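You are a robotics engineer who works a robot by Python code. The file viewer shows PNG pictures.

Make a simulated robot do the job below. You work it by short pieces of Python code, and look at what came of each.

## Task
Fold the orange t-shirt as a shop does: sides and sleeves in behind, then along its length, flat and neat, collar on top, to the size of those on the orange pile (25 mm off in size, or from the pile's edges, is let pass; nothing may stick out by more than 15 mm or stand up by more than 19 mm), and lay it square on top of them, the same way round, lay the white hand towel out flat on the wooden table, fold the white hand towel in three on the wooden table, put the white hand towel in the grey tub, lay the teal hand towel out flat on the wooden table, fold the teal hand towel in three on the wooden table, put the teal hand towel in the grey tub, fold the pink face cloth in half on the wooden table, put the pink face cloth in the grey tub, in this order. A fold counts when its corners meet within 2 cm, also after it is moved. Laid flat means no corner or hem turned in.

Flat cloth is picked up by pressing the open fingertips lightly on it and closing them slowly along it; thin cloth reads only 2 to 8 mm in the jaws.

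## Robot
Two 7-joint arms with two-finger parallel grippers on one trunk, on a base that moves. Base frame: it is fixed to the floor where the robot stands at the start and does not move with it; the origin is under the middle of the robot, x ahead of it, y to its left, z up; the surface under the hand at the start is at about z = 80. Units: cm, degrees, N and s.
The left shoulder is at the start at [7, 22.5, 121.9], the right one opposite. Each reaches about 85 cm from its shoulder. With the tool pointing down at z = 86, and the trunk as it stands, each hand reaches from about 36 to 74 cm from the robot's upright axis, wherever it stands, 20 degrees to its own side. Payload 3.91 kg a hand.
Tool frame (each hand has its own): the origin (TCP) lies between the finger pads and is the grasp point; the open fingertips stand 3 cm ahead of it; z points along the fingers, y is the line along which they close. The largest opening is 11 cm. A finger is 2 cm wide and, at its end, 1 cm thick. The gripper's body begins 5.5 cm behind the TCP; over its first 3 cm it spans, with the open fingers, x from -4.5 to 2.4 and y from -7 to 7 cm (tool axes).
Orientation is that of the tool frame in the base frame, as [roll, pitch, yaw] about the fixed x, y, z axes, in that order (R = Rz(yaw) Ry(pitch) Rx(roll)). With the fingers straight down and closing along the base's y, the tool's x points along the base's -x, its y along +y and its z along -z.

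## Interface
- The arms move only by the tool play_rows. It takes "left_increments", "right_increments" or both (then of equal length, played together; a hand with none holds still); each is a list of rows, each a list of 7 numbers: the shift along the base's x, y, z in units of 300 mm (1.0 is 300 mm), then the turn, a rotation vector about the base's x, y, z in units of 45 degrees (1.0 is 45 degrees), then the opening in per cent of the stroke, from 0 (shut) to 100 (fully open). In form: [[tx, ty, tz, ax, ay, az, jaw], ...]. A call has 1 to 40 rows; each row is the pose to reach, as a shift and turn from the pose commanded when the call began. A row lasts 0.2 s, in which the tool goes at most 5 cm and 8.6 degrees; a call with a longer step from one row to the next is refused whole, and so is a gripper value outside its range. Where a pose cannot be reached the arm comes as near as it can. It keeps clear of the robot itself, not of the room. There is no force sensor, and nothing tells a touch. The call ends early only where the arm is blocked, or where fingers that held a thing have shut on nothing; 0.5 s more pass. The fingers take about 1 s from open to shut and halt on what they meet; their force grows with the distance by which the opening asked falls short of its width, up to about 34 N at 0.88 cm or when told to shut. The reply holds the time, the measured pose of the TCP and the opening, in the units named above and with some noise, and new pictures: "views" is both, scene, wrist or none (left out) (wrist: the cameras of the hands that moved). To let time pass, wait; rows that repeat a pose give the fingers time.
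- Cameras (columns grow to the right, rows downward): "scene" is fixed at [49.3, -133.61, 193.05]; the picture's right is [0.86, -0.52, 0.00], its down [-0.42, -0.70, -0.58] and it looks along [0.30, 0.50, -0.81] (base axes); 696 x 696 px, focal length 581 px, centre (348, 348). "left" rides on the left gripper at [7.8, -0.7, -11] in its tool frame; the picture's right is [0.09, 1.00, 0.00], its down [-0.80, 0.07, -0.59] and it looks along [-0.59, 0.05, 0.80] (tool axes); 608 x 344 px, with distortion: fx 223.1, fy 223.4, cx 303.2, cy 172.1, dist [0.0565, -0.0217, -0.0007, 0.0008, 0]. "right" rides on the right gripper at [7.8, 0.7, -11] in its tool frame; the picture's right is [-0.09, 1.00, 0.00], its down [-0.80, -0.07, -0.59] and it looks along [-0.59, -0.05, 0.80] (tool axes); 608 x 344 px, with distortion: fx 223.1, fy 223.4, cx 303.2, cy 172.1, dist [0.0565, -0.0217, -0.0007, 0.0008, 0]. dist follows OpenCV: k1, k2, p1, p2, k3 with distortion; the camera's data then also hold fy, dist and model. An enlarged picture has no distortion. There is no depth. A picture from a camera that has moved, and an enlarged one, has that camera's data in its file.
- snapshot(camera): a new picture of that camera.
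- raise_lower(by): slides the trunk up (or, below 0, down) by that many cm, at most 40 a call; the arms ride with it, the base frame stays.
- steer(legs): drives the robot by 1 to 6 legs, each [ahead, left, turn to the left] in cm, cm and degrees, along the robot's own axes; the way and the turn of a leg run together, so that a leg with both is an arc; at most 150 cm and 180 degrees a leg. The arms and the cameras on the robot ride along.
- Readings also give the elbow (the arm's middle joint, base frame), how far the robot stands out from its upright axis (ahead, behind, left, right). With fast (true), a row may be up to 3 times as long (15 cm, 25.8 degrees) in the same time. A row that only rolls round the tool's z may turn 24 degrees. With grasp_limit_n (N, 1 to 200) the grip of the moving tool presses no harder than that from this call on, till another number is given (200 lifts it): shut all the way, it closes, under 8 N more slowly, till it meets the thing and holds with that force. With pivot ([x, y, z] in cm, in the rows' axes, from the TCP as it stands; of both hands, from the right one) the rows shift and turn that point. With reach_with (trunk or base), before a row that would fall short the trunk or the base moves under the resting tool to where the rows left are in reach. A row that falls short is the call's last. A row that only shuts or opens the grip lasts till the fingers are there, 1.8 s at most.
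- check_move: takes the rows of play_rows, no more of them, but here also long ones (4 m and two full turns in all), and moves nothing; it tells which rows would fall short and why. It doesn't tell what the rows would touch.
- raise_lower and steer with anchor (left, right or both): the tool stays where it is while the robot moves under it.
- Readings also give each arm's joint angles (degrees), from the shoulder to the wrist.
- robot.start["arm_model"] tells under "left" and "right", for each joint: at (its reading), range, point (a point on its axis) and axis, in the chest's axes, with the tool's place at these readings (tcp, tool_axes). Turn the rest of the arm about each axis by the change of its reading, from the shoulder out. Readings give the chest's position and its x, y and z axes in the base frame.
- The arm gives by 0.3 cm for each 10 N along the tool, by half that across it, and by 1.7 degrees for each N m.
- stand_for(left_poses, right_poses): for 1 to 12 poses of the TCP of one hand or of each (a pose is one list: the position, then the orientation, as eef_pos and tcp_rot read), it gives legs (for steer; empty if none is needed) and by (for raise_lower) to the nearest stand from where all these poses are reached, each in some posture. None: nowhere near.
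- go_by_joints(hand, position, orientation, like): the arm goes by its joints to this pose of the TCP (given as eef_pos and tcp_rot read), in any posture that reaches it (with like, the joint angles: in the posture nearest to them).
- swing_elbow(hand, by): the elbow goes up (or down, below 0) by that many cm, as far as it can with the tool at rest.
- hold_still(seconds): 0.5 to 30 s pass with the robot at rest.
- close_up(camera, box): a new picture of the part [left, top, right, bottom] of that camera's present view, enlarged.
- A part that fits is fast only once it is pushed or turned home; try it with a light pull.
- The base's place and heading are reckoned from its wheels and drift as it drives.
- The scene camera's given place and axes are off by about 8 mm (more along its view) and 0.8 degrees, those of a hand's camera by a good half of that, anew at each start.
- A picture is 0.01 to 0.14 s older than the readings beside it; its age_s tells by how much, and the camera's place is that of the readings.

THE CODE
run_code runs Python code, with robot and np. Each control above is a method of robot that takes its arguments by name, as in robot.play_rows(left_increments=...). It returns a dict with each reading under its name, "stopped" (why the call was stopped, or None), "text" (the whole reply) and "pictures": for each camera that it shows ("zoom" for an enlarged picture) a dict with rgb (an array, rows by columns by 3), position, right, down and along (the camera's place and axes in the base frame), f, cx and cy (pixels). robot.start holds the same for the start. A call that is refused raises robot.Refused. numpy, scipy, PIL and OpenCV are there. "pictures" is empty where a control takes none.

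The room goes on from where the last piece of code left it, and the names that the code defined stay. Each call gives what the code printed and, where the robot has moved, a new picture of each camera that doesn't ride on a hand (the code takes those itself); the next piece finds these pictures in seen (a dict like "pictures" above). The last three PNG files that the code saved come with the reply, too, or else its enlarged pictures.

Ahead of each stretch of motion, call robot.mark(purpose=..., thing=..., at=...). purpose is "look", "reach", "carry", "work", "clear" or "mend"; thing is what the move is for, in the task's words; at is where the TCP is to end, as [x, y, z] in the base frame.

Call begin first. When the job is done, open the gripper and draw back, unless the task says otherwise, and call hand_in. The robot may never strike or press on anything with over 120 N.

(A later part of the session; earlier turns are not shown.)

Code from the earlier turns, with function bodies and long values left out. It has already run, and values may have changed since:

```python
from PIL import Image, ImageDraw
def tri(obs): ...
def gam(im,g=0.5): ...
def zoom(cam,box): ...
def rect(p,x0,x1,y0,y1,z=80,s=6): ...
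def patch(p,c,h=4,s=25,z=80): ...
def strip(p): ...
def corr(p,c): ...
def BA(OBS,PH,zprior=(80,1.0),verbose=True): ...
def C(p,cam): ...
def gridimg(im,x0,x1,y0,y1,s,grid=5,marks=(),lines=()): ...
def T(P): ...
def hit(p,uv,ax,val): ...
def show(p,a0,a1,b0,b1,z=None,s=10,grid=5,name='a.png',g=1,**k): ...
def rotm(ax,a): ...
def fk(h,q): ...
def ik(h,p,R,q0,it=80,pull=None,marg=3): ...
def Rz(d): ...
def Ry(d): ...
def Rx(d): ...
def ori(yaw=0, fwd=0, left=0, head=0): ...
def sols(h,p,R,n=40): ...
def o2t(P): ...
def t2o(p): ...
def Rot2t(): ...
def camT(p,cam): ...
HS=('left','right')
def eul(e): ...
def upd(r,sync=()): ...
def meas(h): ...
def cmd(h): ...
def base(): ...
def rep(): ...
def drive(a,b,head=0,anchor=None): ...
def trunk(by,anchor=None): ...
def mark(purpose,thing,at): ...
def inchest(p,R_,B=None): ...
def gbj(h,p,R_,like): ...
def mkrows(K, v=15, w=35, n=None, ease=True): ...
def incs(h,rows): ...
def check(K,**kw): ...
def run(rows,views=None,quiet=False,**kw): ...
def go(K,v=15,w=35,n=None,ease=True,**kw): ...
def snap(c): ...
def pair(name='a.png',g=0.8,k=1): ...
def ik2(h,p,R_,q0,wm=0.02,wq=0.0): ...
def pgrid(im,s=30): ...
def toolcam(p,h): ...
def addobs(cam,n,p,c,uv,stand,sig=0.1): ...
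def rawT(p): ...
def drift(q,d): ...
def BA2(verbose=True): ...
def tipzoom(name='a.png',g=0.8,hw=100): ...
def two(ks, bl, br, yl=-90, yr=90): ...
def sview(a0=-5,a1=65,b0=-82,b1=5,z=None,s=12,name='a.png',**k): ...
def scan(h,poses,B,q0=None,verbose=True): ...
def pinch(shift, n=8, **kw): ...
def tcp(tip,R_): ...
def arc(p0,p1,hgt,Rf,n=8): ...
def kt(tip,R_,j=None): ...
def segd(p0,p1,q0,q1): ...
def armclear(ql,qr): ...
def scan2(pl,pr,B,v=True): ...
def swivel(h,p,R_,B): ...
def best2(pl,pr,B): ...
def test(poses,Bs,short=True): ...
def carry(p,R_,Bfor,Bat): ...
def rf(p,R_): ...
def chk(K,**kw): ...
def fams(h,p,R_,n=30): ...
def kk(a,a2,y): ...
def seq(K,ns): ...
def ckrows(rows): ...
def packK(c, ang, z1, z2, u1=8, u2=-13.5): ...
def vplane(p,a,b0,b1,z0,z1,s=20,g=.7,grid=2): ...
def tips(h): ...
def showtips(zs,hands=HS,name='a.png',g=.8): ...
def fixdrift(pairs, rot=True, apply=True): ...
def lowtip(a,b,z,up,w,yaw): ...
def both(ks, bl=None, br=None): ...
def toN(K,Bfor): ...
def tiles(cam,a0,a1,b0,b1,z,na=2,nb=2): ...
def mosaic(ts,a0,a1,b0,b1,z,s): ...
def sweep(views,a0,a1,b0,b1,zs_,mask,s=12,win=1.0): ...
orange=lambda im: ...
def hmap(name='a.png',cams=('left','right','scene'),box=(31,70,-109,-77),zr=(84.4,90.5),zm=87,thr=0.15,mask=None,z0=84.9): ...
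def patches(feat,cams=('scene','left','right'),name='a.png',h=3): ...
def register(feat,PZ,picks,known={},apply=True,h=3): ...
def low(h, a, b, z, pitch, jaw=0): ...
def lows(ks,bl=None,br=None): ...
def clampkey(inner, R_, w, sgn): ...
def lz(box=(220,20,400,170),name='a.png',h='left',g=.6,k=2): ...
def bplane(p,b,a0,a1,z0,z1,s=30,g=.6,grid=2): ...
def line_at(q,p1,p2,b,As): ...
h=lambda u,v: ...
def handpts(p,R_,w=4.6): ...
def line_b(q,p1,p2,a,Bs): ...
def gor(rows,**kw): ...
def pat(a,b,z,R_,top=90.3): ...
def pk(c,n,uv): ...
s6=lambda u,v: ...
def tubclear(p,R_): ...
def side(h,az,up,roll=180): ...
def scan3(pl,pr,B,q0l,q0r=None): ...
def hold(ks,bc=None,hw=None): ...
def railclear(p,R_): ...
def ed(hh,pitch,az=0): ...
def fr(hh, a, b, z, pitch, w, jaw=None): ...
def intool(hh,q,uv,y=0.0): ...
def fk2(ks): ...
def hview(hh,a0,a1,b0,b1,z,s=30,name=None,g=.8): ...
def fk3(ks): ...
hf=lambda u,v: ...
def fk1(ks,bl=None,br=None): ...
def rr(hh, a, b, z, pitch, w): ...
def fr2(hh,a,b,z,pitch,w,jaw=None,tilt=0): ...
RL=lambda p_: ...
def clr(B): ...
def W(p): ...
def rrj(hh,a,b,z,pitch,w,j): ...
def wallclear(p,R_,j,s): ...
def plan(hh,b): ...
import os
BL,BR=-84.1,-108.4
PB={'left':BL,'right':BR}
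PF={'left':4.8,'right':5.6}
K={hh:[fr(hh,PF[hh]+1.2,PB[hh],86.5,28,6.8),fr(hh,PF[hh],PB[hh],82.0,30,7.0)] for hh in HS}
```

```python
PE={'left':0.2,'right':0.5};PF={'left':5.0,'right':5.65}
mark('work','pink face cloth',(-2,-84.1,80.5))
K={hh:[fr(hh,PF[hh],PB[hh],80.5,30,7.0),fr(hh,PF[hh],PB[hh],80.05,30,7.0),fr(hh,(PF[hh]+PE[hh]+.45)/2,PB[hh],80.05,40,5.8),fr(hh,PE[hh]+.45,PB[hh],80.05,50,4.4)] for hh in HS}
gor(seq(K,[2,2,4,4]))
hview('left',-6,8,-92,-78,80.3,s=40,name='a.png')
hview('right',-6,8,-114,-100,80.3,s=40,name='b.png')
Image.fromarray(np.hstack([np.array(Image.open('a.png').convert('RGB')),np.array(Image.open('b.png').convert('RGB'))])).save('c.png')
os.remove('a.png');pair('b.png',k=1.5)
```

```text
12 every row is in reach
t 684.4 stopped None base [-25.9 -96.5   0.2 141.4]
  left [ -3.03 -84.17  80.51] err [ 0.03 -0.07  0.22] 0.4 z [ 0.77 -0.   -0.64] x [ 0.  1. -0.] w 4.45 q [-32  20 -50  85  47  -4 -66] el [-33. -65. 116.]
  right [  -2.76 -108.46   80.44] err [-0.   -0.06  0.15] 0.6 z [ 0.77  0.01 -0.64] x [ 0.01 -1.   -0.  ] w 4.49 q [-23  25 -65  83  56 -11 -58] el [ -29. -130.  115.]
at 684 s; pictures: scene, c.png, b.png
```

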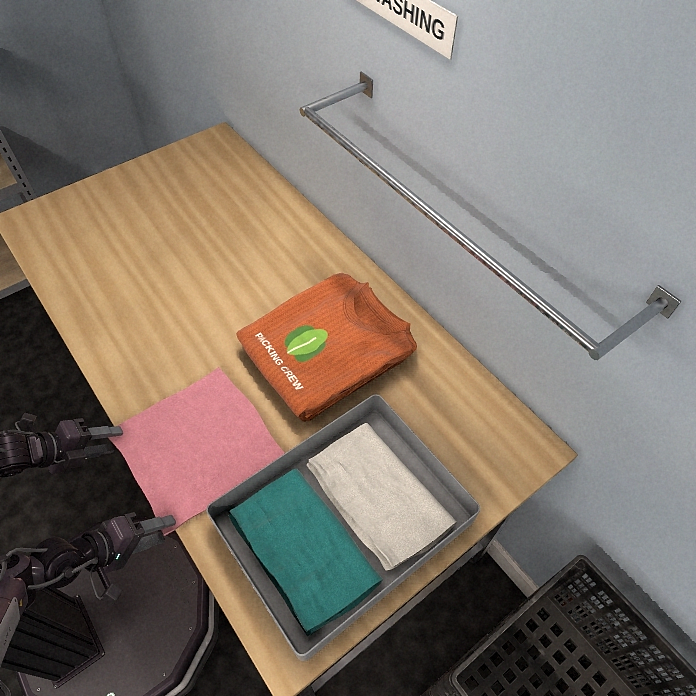

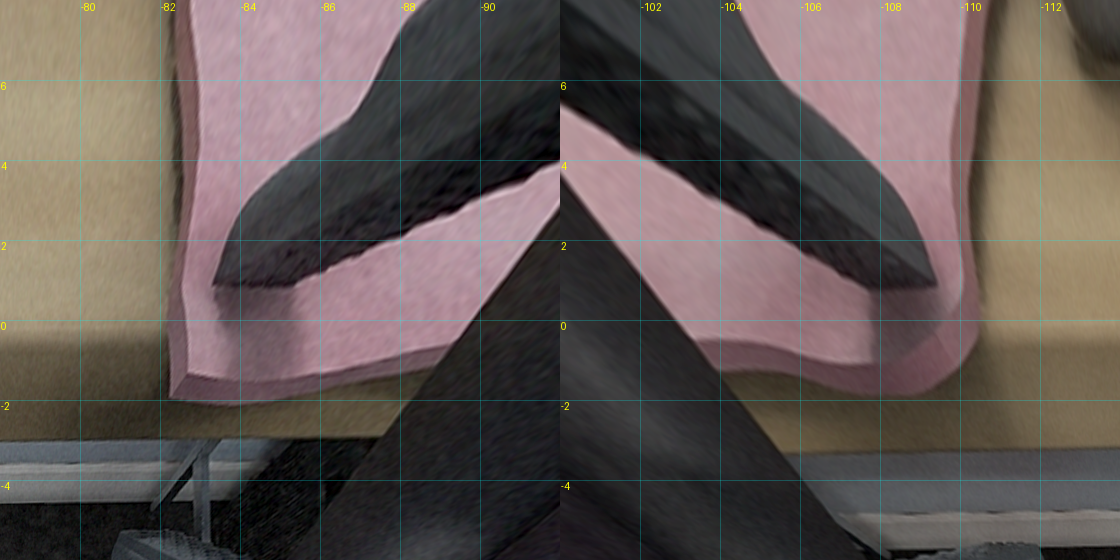

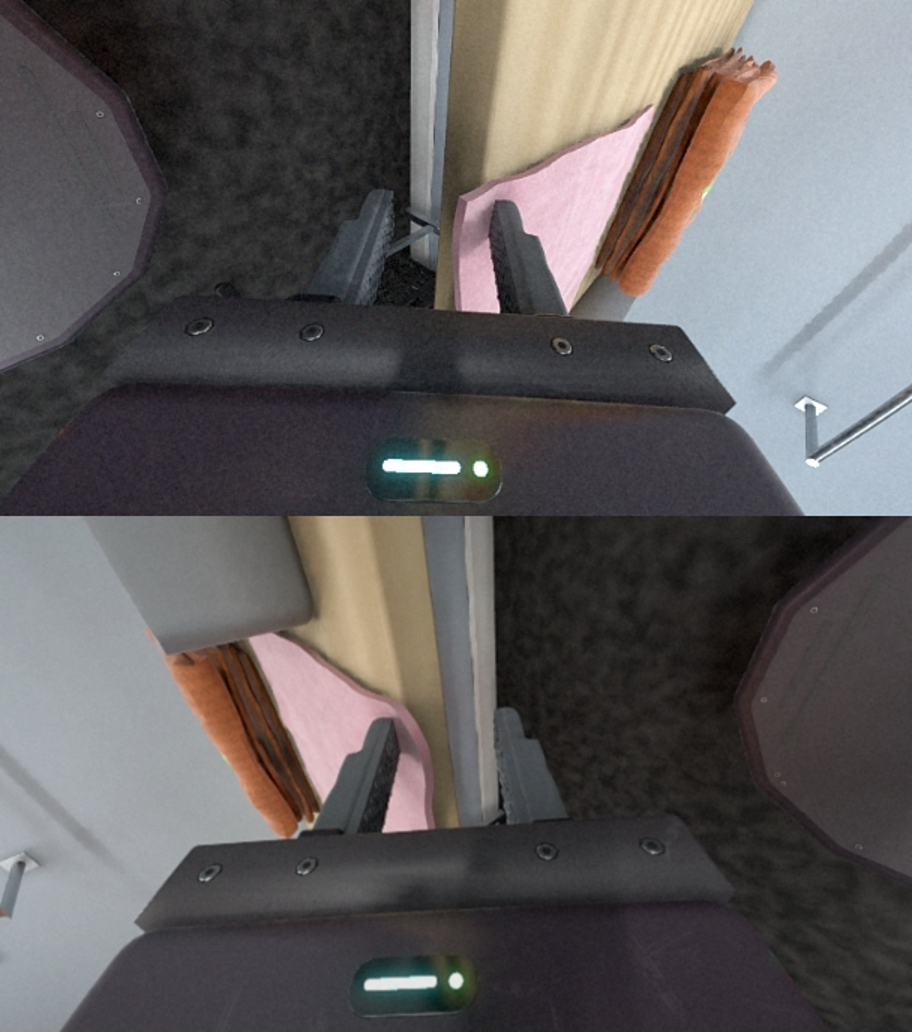

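```python
qr=lz((220,90,370,220),'a.png','right',g=.7,k=1.5)
ql=lz((240,90,390,220),'b.png','left',g=.7,k=1.5)
zs=zoom('scene',[100,400,240,550]);Image.fromarray(gam(zs['rgb'],.8)).resize((900,964),Image.BICUBIC).save('c.png');print(zs['rgb'].shape, Image.open('a.png').size)
```

```text
(696, 696, 3) (912, 519)
at 684 s; pictures: a.png, b.png, c.png
```

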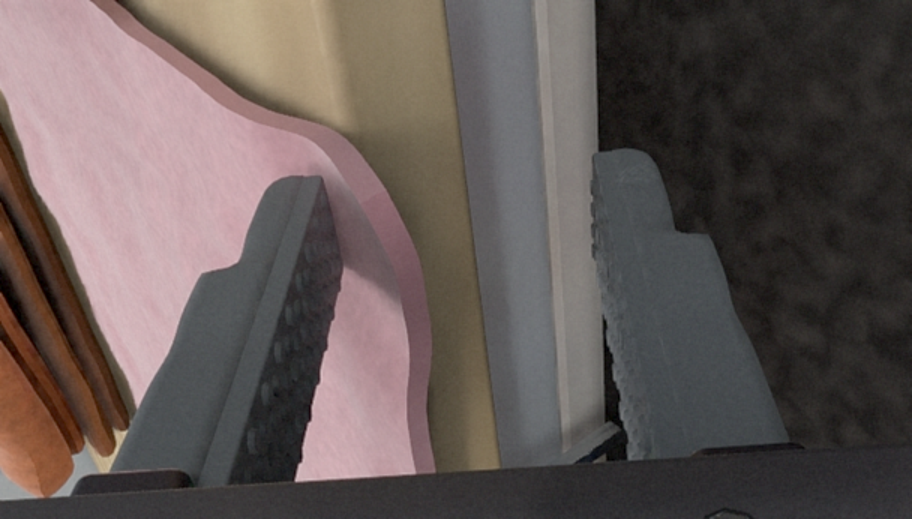

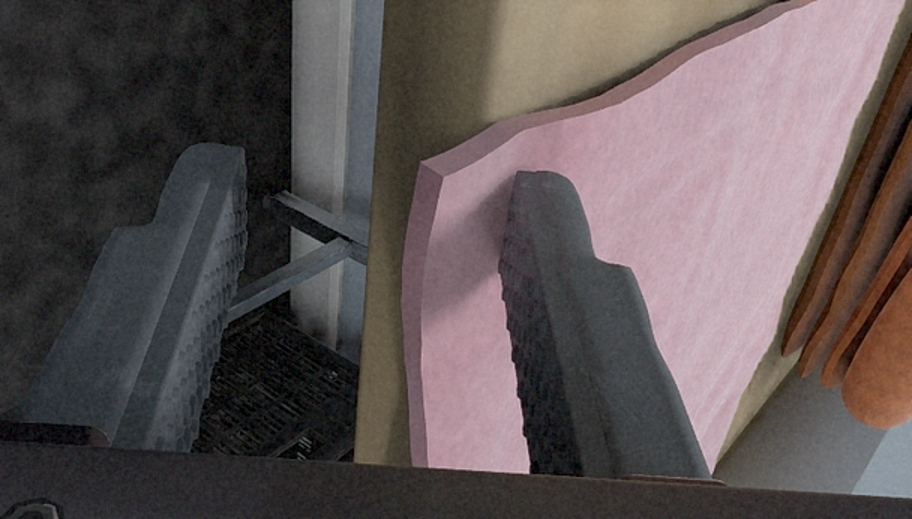

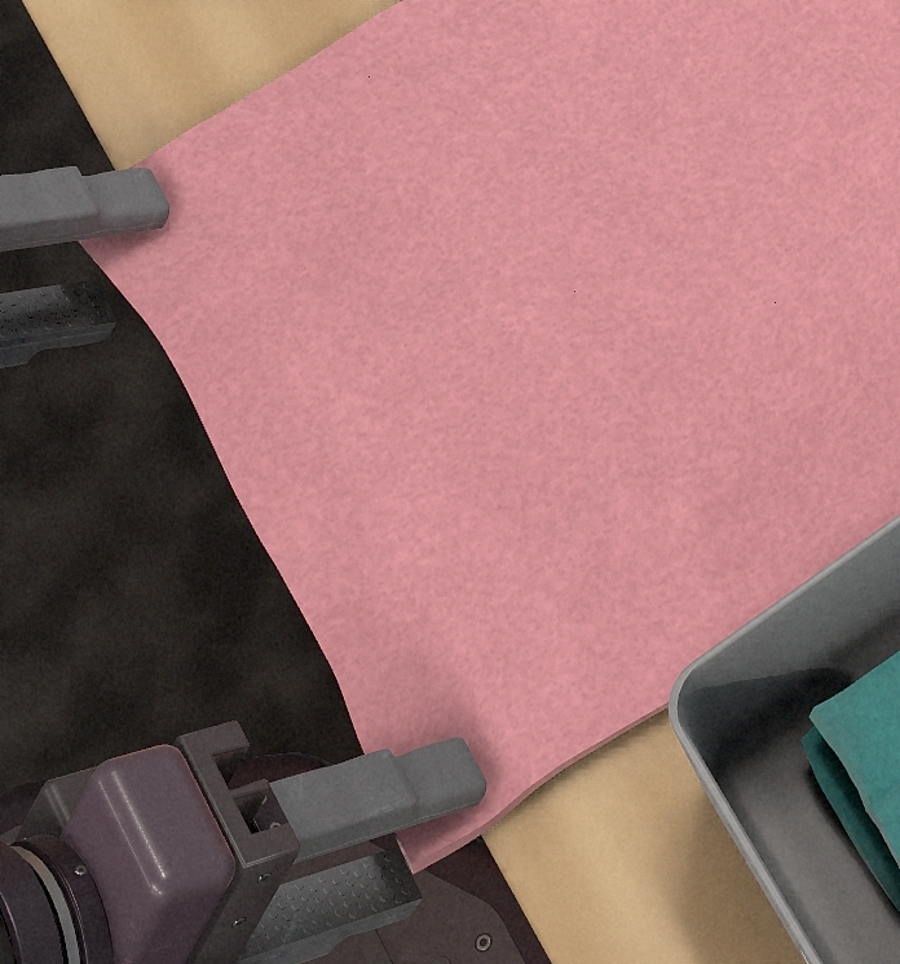

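```python
mark('reach','pink face cloth',(-2.7,-84.1,82.2))
K={hh:[rr(hh,PE[hh]-0.9,PB[hh],78.3,52,3.6),rr(hh,PE[hh]-0.45,PB[hh],80.2,55,2.6),rrj(hh,PE[hh]-0.4,PB[hh],80.25,55,0.45,0),(None,None,0)] for hh in HS}
gor(seq(K,[2,3,5,1]))
qr=lz((220,90,370,220),'a.png','right',g=.7,k=1.5)
ql=lz((240,90,390,220),'b.png','left',g=.7,k=1.5)
zs=zoom('scene',[100,400,240,550]);Image.fromarray(gam(zs['rgb'],.8)).save('c.png')
```

```text
11 every row is in reach
t 686.8 stopped None base [-25.9 -96.5   0.2 141.4]
  left [ -2.5  -84.15  82.31] err [ 0.03 -0.05  0.15] 0.4 z [ 0.82 -0.   -0.57] x [ 0.    1.   -0.01] w 0.31 q [-33  21 -51  86  50   0 -66] el [-33. -65. 117.]
  right [  -2.24 -108.41   82.26] err [-0.01 -0.01  0.1 ] 0.5 z [ 0.82 -0.   -0.57] x [-0. -1. -0.] w 0.31 q [-23  25 -66  84  60  -7 -59] el [ -29. -130.  115.]
at 687 s; pictures: scene, a.png, b.png, c.png
```

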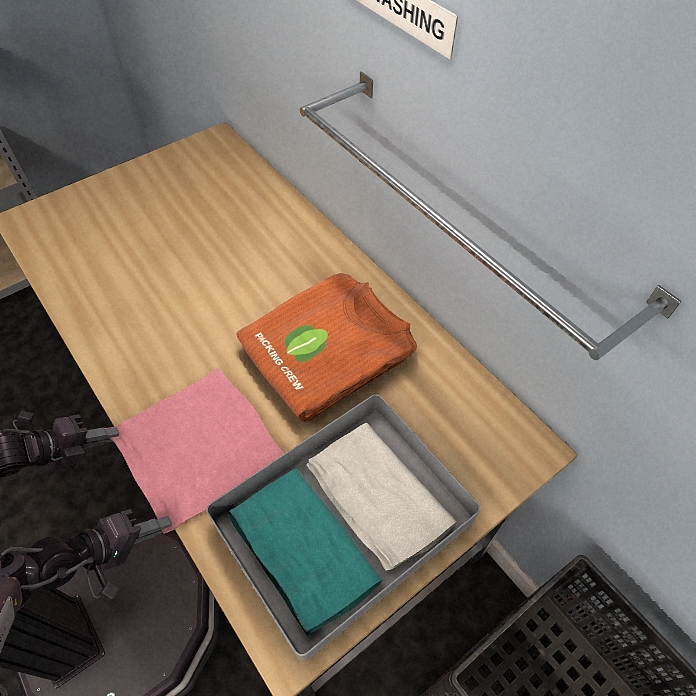

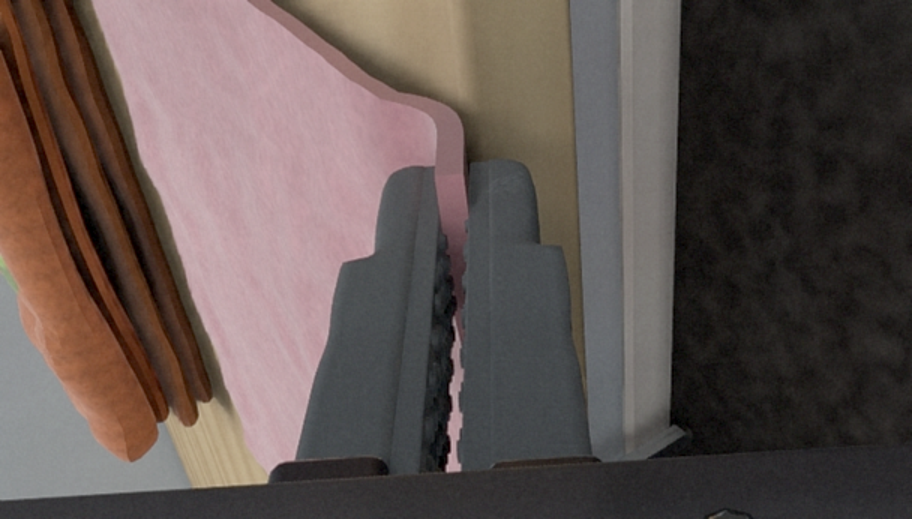

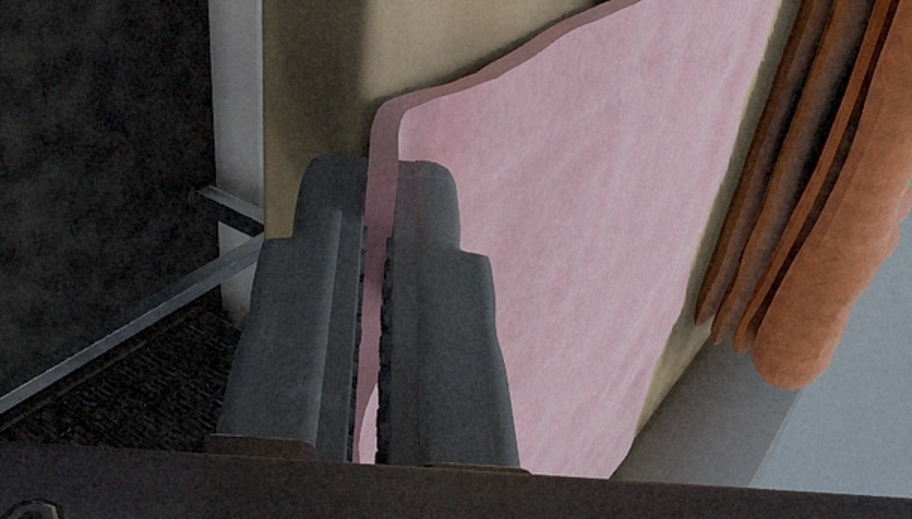

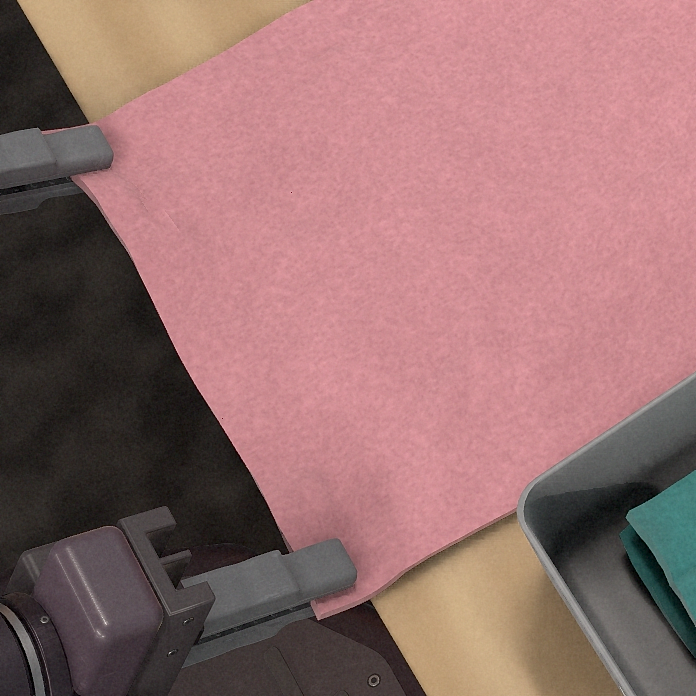

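```python
mark('work','pink face cloth',(-6.8,-84.1,91))
K=fk3([(-1.6,-1.3,82.2,53,BL,BR),(-3.6,-3.4,85.6,47,BL,BR),(-4.7,-4.7,88.7,40,BL,BR)])
gor(mkrows(K,v=9,w=25))
sview(-10,36,-116,-76,z=80.35,s=20,name='a.png',grid=2)
pair('b.png',k=1.5)
```

```text
8 every row is in reach
t 689.5 stopped None base [-25.9 -96.5   0.2 141.4]
  left [ -6.64 -84.19  91.05] err [-0.01 -0.09  0.05] 0.3 z [ 0.65 -0.   -0.76] x [ 0.  1. -0.] w 0.31 q [-44  30 -52 116  54 -22 -80] el [-36. -60. 121.]
  right [  -6.71 -108.52   90.93] err [-0.08 -0.12 -0.07] 0.1 z [ 0.64 -0.   -0.77] x [-0. -1.  0.] w 0.31 q [-32  36 -66 114  64 -27 -76] el [ -32. -135.  119.]
at 690 s; pictures: scene, a.png, b.png
```

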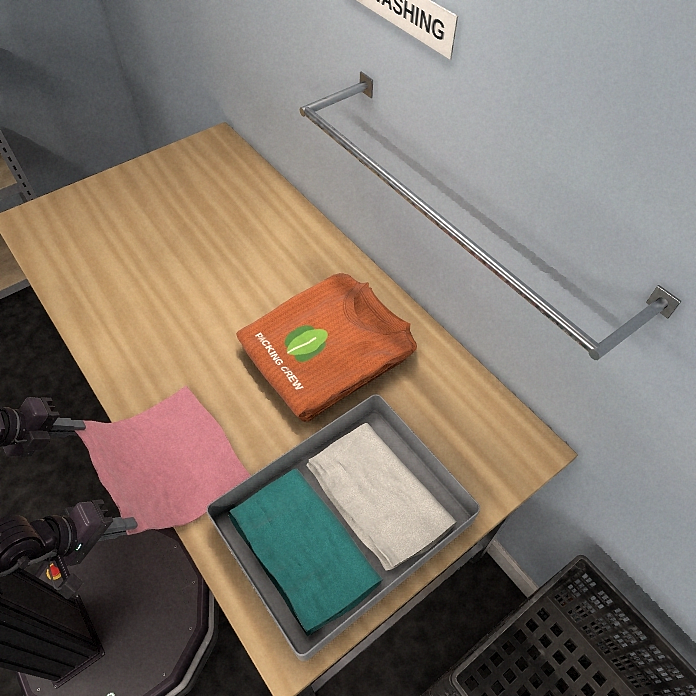

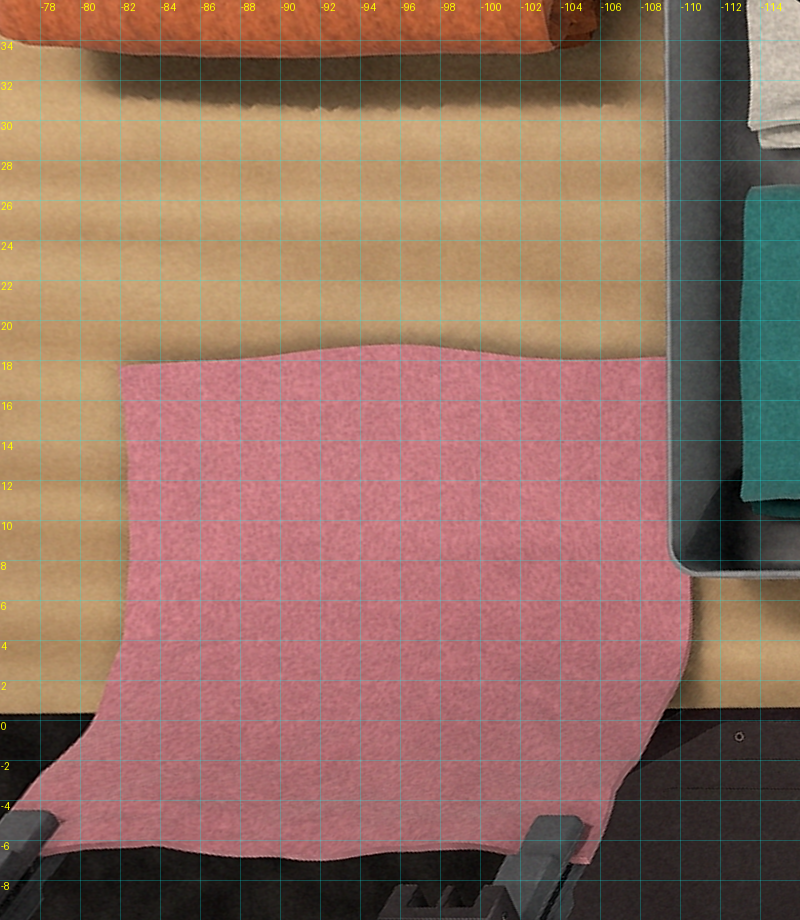

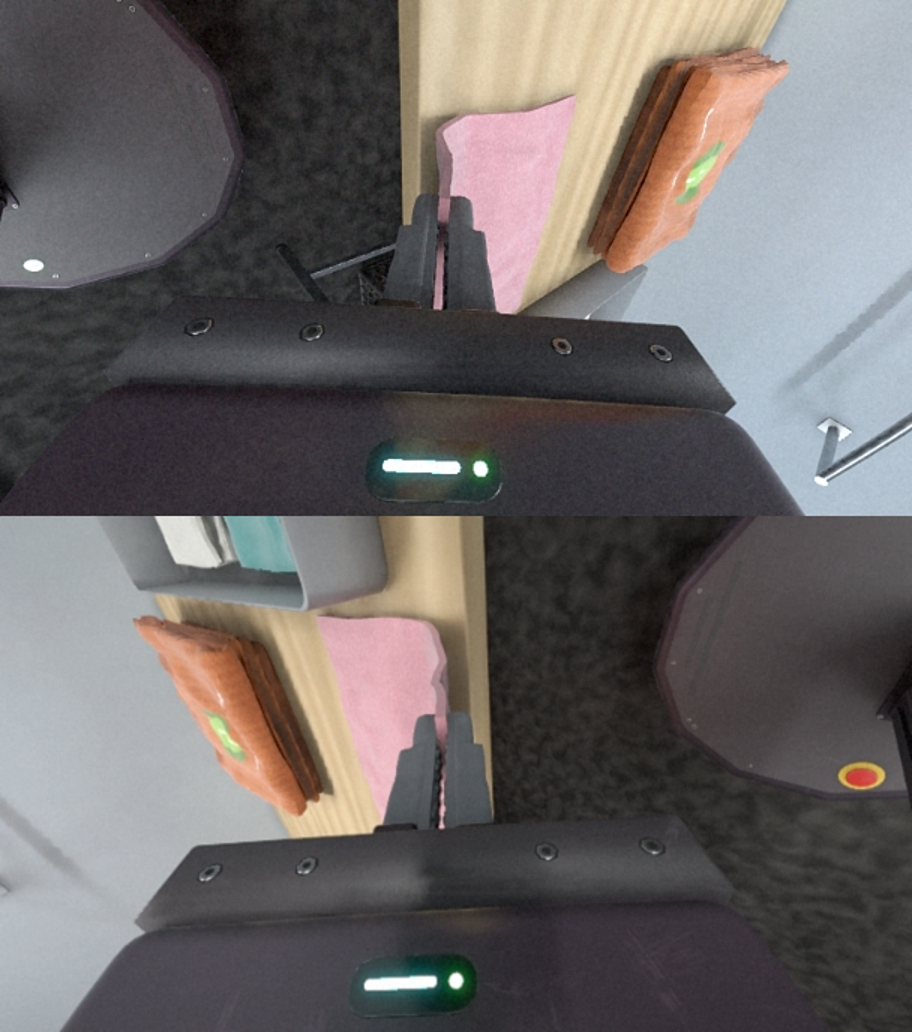

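```python
mark('work','pink face cloth',(13.5,-84.1,87.5))
K=fk3([(-0.5,-0.4,90.2,30,BL,BR),(4.5,4.7,90.2,16,BL,BR),(9.3,9.6,88.2,0,BL,BR),(12.6,13.0,84.6,-15,BL,BR)])
rows=mkrows(K,v=10,w=28)
gor(rows)
hview('left',0,24,-92,-76,80.35,s=36,name='a.png')
hview('right',0,24,-116,-100,80.35,s=36,name='b.png')
Image.fromarray(np.hstack([np.array(Image.open('a.png').convert('RGB')),np.array(Image.open('b.png').convert('RGB'))])).save('c.png')
ql=lz((220,60,400,220),'a.png','left',g=.7,k=2)
qr=lz((210,60,390,220),'b.png','right',g=.7,k=2)
```

```text
14 every row is in reach
t 693.2 stopped None base [-25.9 -96.5   0.2 141.3]
  left [ 13.42 -84.24  87.48] err [ 0.04 -0.14 -0.02] 0.2 z [-0.26 -0.   -0.97] x [-0.  1. -0.] w 0.31 q [  2  -2 -20  82  26 -99 -97] el [-16. -76. 111.]
  right [  13.78 -108.42   87.45] err [-0.   -0.02 -0.05] 0.3 z [-0.26  0.   -0.97] x [-0. -1. -0.] w 0.27 q [  2  -3 -17  82  14 -99 -88] el [ -16. -117.  112.]
at 693 s; pictures: scene, c.png, a.png, b.png
```

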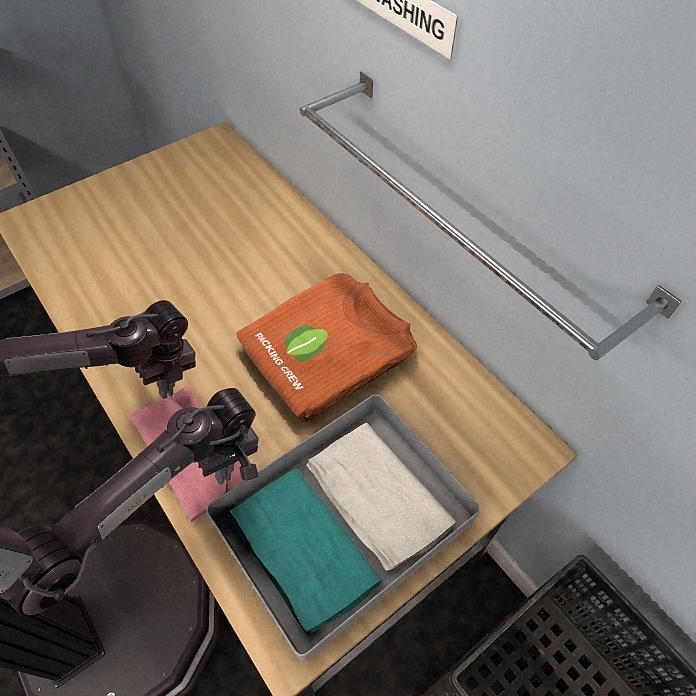

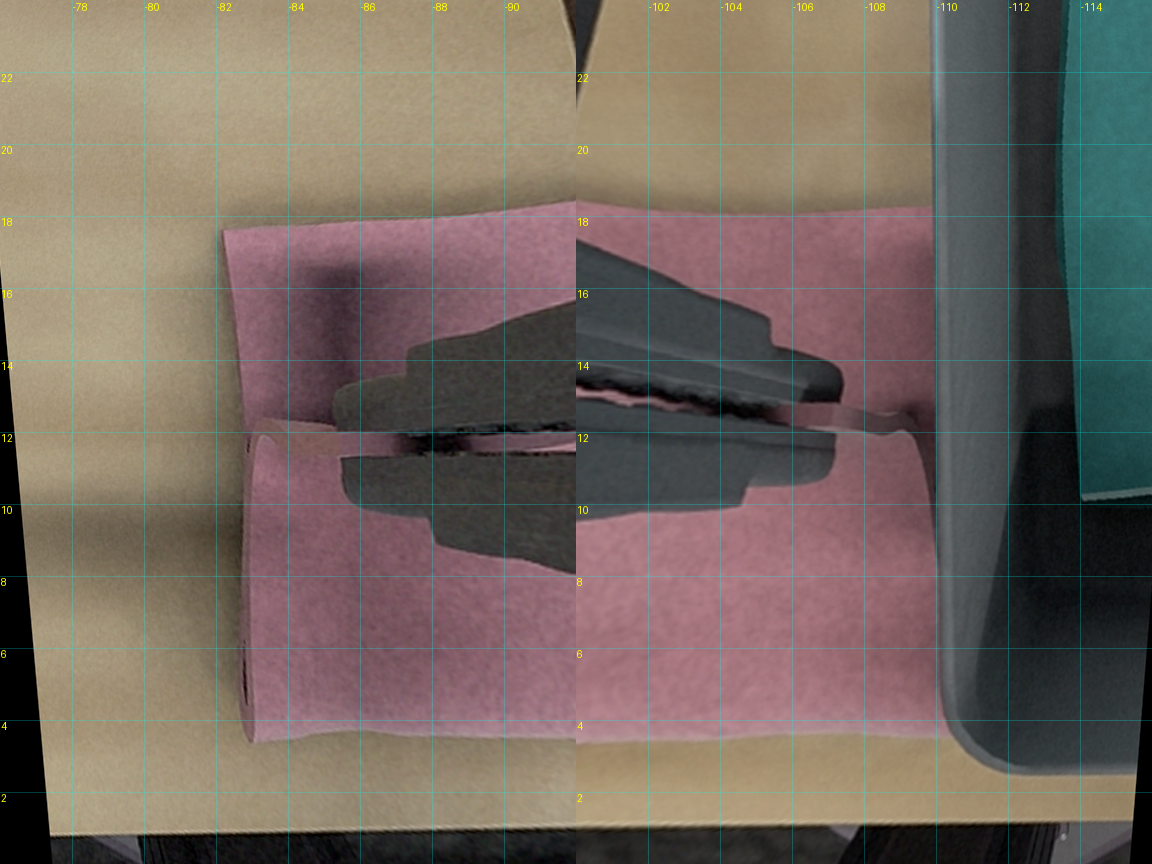

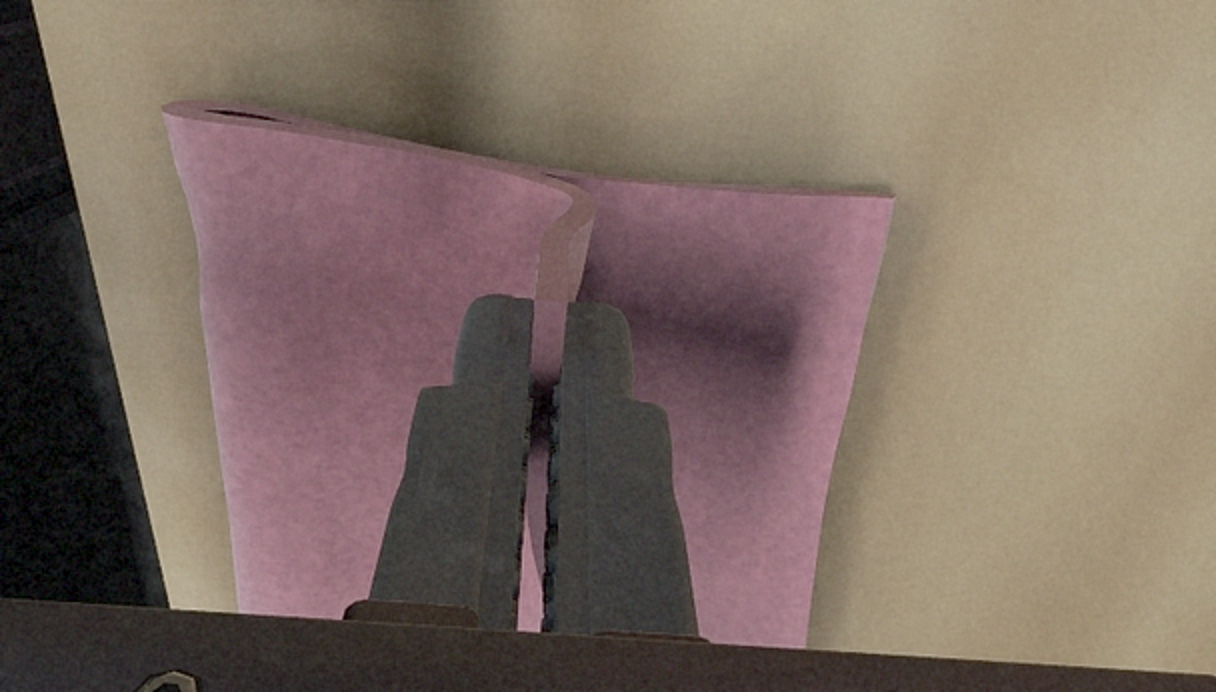

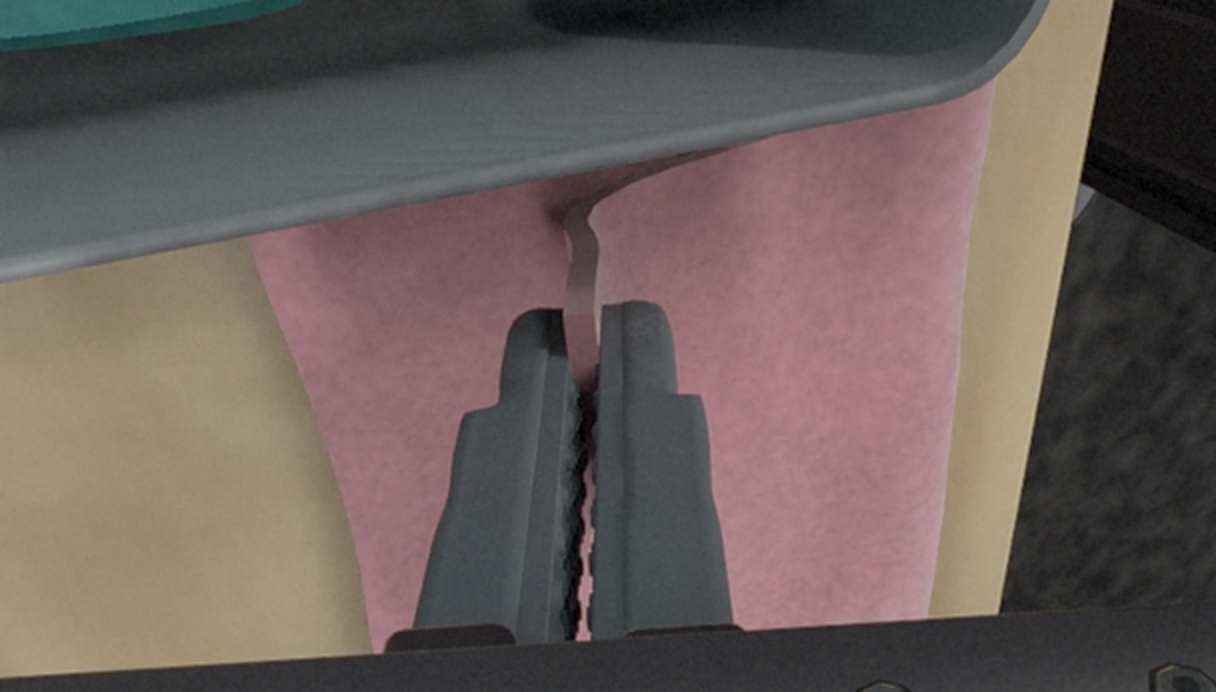

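```python
mark('work','pink face cloth',(16.3,-84.0,84.3))
BL,BR=-83.95,-108.4
K=fk3([(14.0,14.55,82.9,-22,BL,BR),(15.0,15.65,81.6,-25,BL,BR)])
gor(mkrows(K,v=6,w=20))
hview('left',0,24,-92,-76,80.35,s=36,name='a.png')
hview('right',0,24,-116,-100,80.35,s=36,name='b.png')
Image.fromarray(np.hstack([np.array(Image.open('a.png').convert('RGB')),np.array(Image.open('b.png').convert('RGB'))])).save('c.png')
ql=lz((220,60,400,220),'a.png','left',g=.7,k=2)
qr=lz((210,60,390,220),'b.png','right',g=.7,k=2)
```

```text
6 every row is in reach
t 695.3 stopped None base [-25.9 -96.5   0.2 141.3]
  left [ 16.4  -84.09  84.3 ] err [ 0.13 -0.14 -0.02] 0.2 z [-0.42  0.   -0.91] x [0. 1. 0.] w 0.31 q [ 15  -6 -13  59  22 -99 -98] el [ -9. -78. 113.]
  right [  16.95 -108.46   84.26] err [ 0.03 -0.06 -0.06] 0.3 z [-0.42  0.   -0.91] x [-0. -1. -0.] w 0.27 q [ 16  -7 -11  58  12 -99 -89] el [  -9. -115.  113.]
at 695 s; pictures: scene, c.png, a.png, b.png
```

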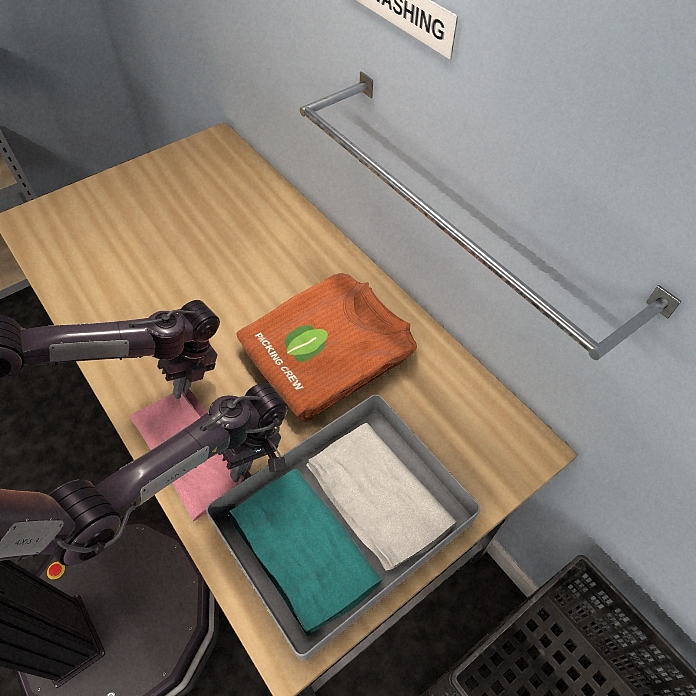

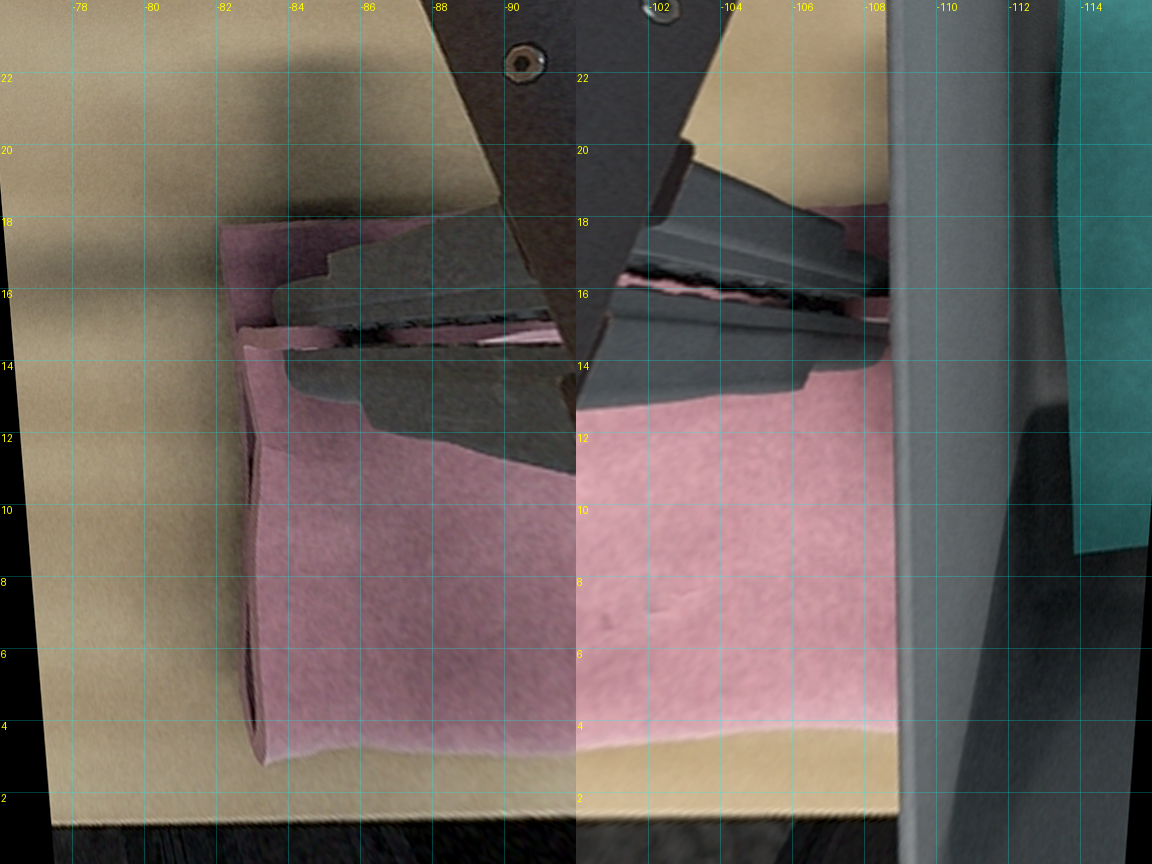

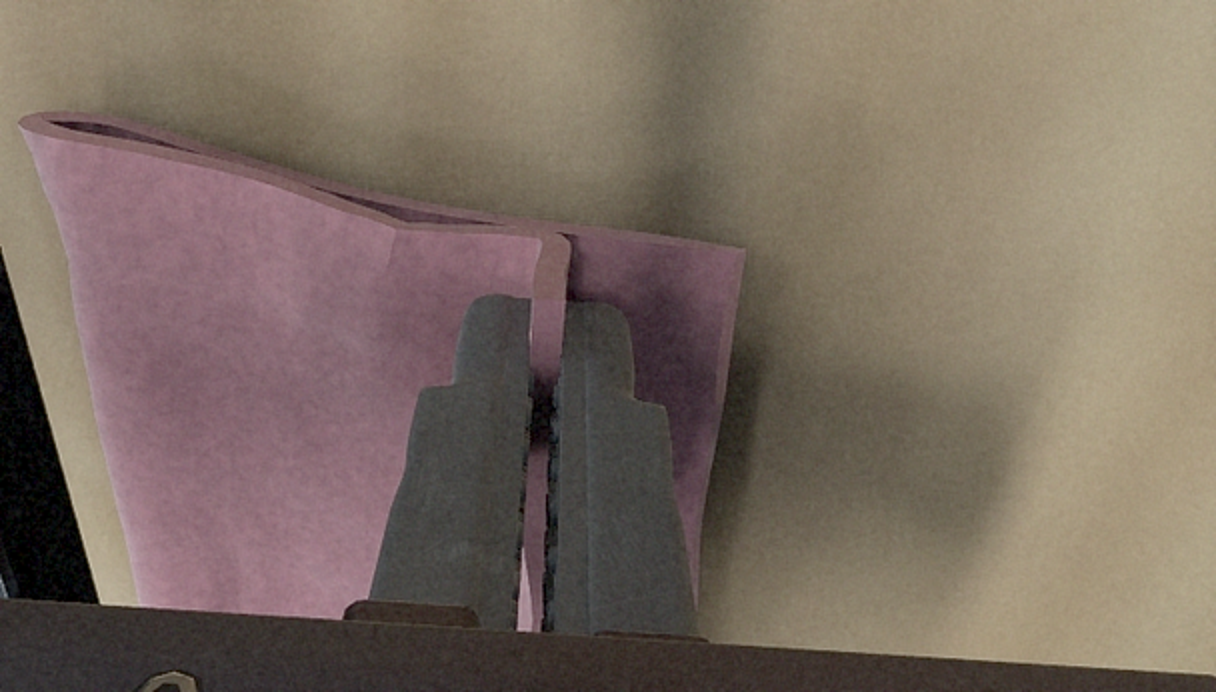

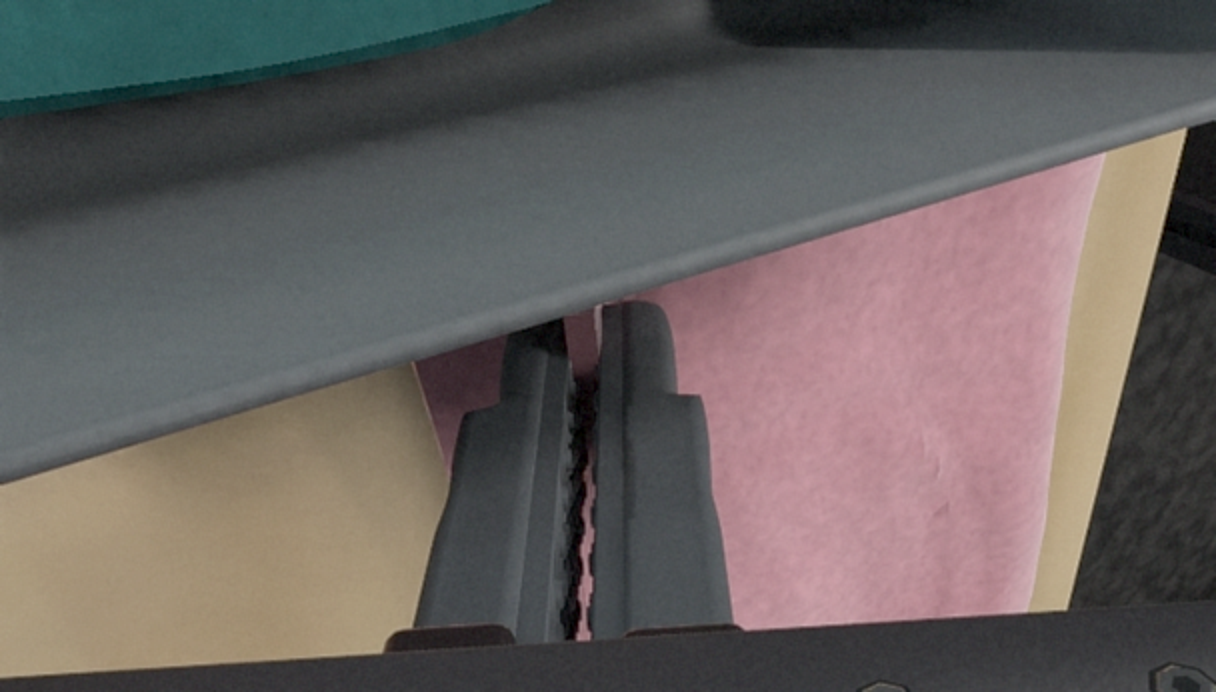

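```python
mark('clear','pink face cloth',(15,-84,93))
K=fk3([(15.1,15.75,81.6,-25,BL,BR,14),(18.8,19.45,81.7,-21,BL,BR,15),(19.3,19.9,84.5,-14,BL,BR,22),(17.5,18,88.5,-2,BL,BR,38),(14,14.3,90.5,10,BL,BR,50)])
gor(seq(K,[2,4,2,2,3]))
hview('left',-1,23,-92,-76,80.5,s=36,name='a.png')
hview('right',-1,23,-116,-100,80.5,s=36,name='b.png')
Image.fromarray(np.hstack([np.array(Image.open('a.png').convert('RGB')),np.array(Image.open('b.png').convert('RGB'))])).save('c.png')
ql=lz((200,40,400,220),'a.png','left',g=.7,k=2)
qr=lz((210,40,410,220),'b.png','right',g=.7,k=2)
```

```text
13 every row is in reach
t 703.7 stopped None base [-25.9 -96.5   0.2 141.3]
  left [ 13.55 -84.07  93.46] err [ 0.07 -0.12  0.01] 0.2 z [ 0.18 -0.   -0.98] x [-0.  1. -0.] w 5.47 q [-11   8 -27 107  28 -84 -91] el [-23. -71. 112.]
  right [  13.71 -108.54   93.52] err [-0.07 -0.14  0.07] 0.0 z [ 0.17 -0.   -0.98] x [-0. -1. -0.] w 5.47 q [-11   9 -26 107  16 -85 -79] el [ -22. -123.  112.]
at 704 s; pictures: scene, c.png, a.png, b.png
```

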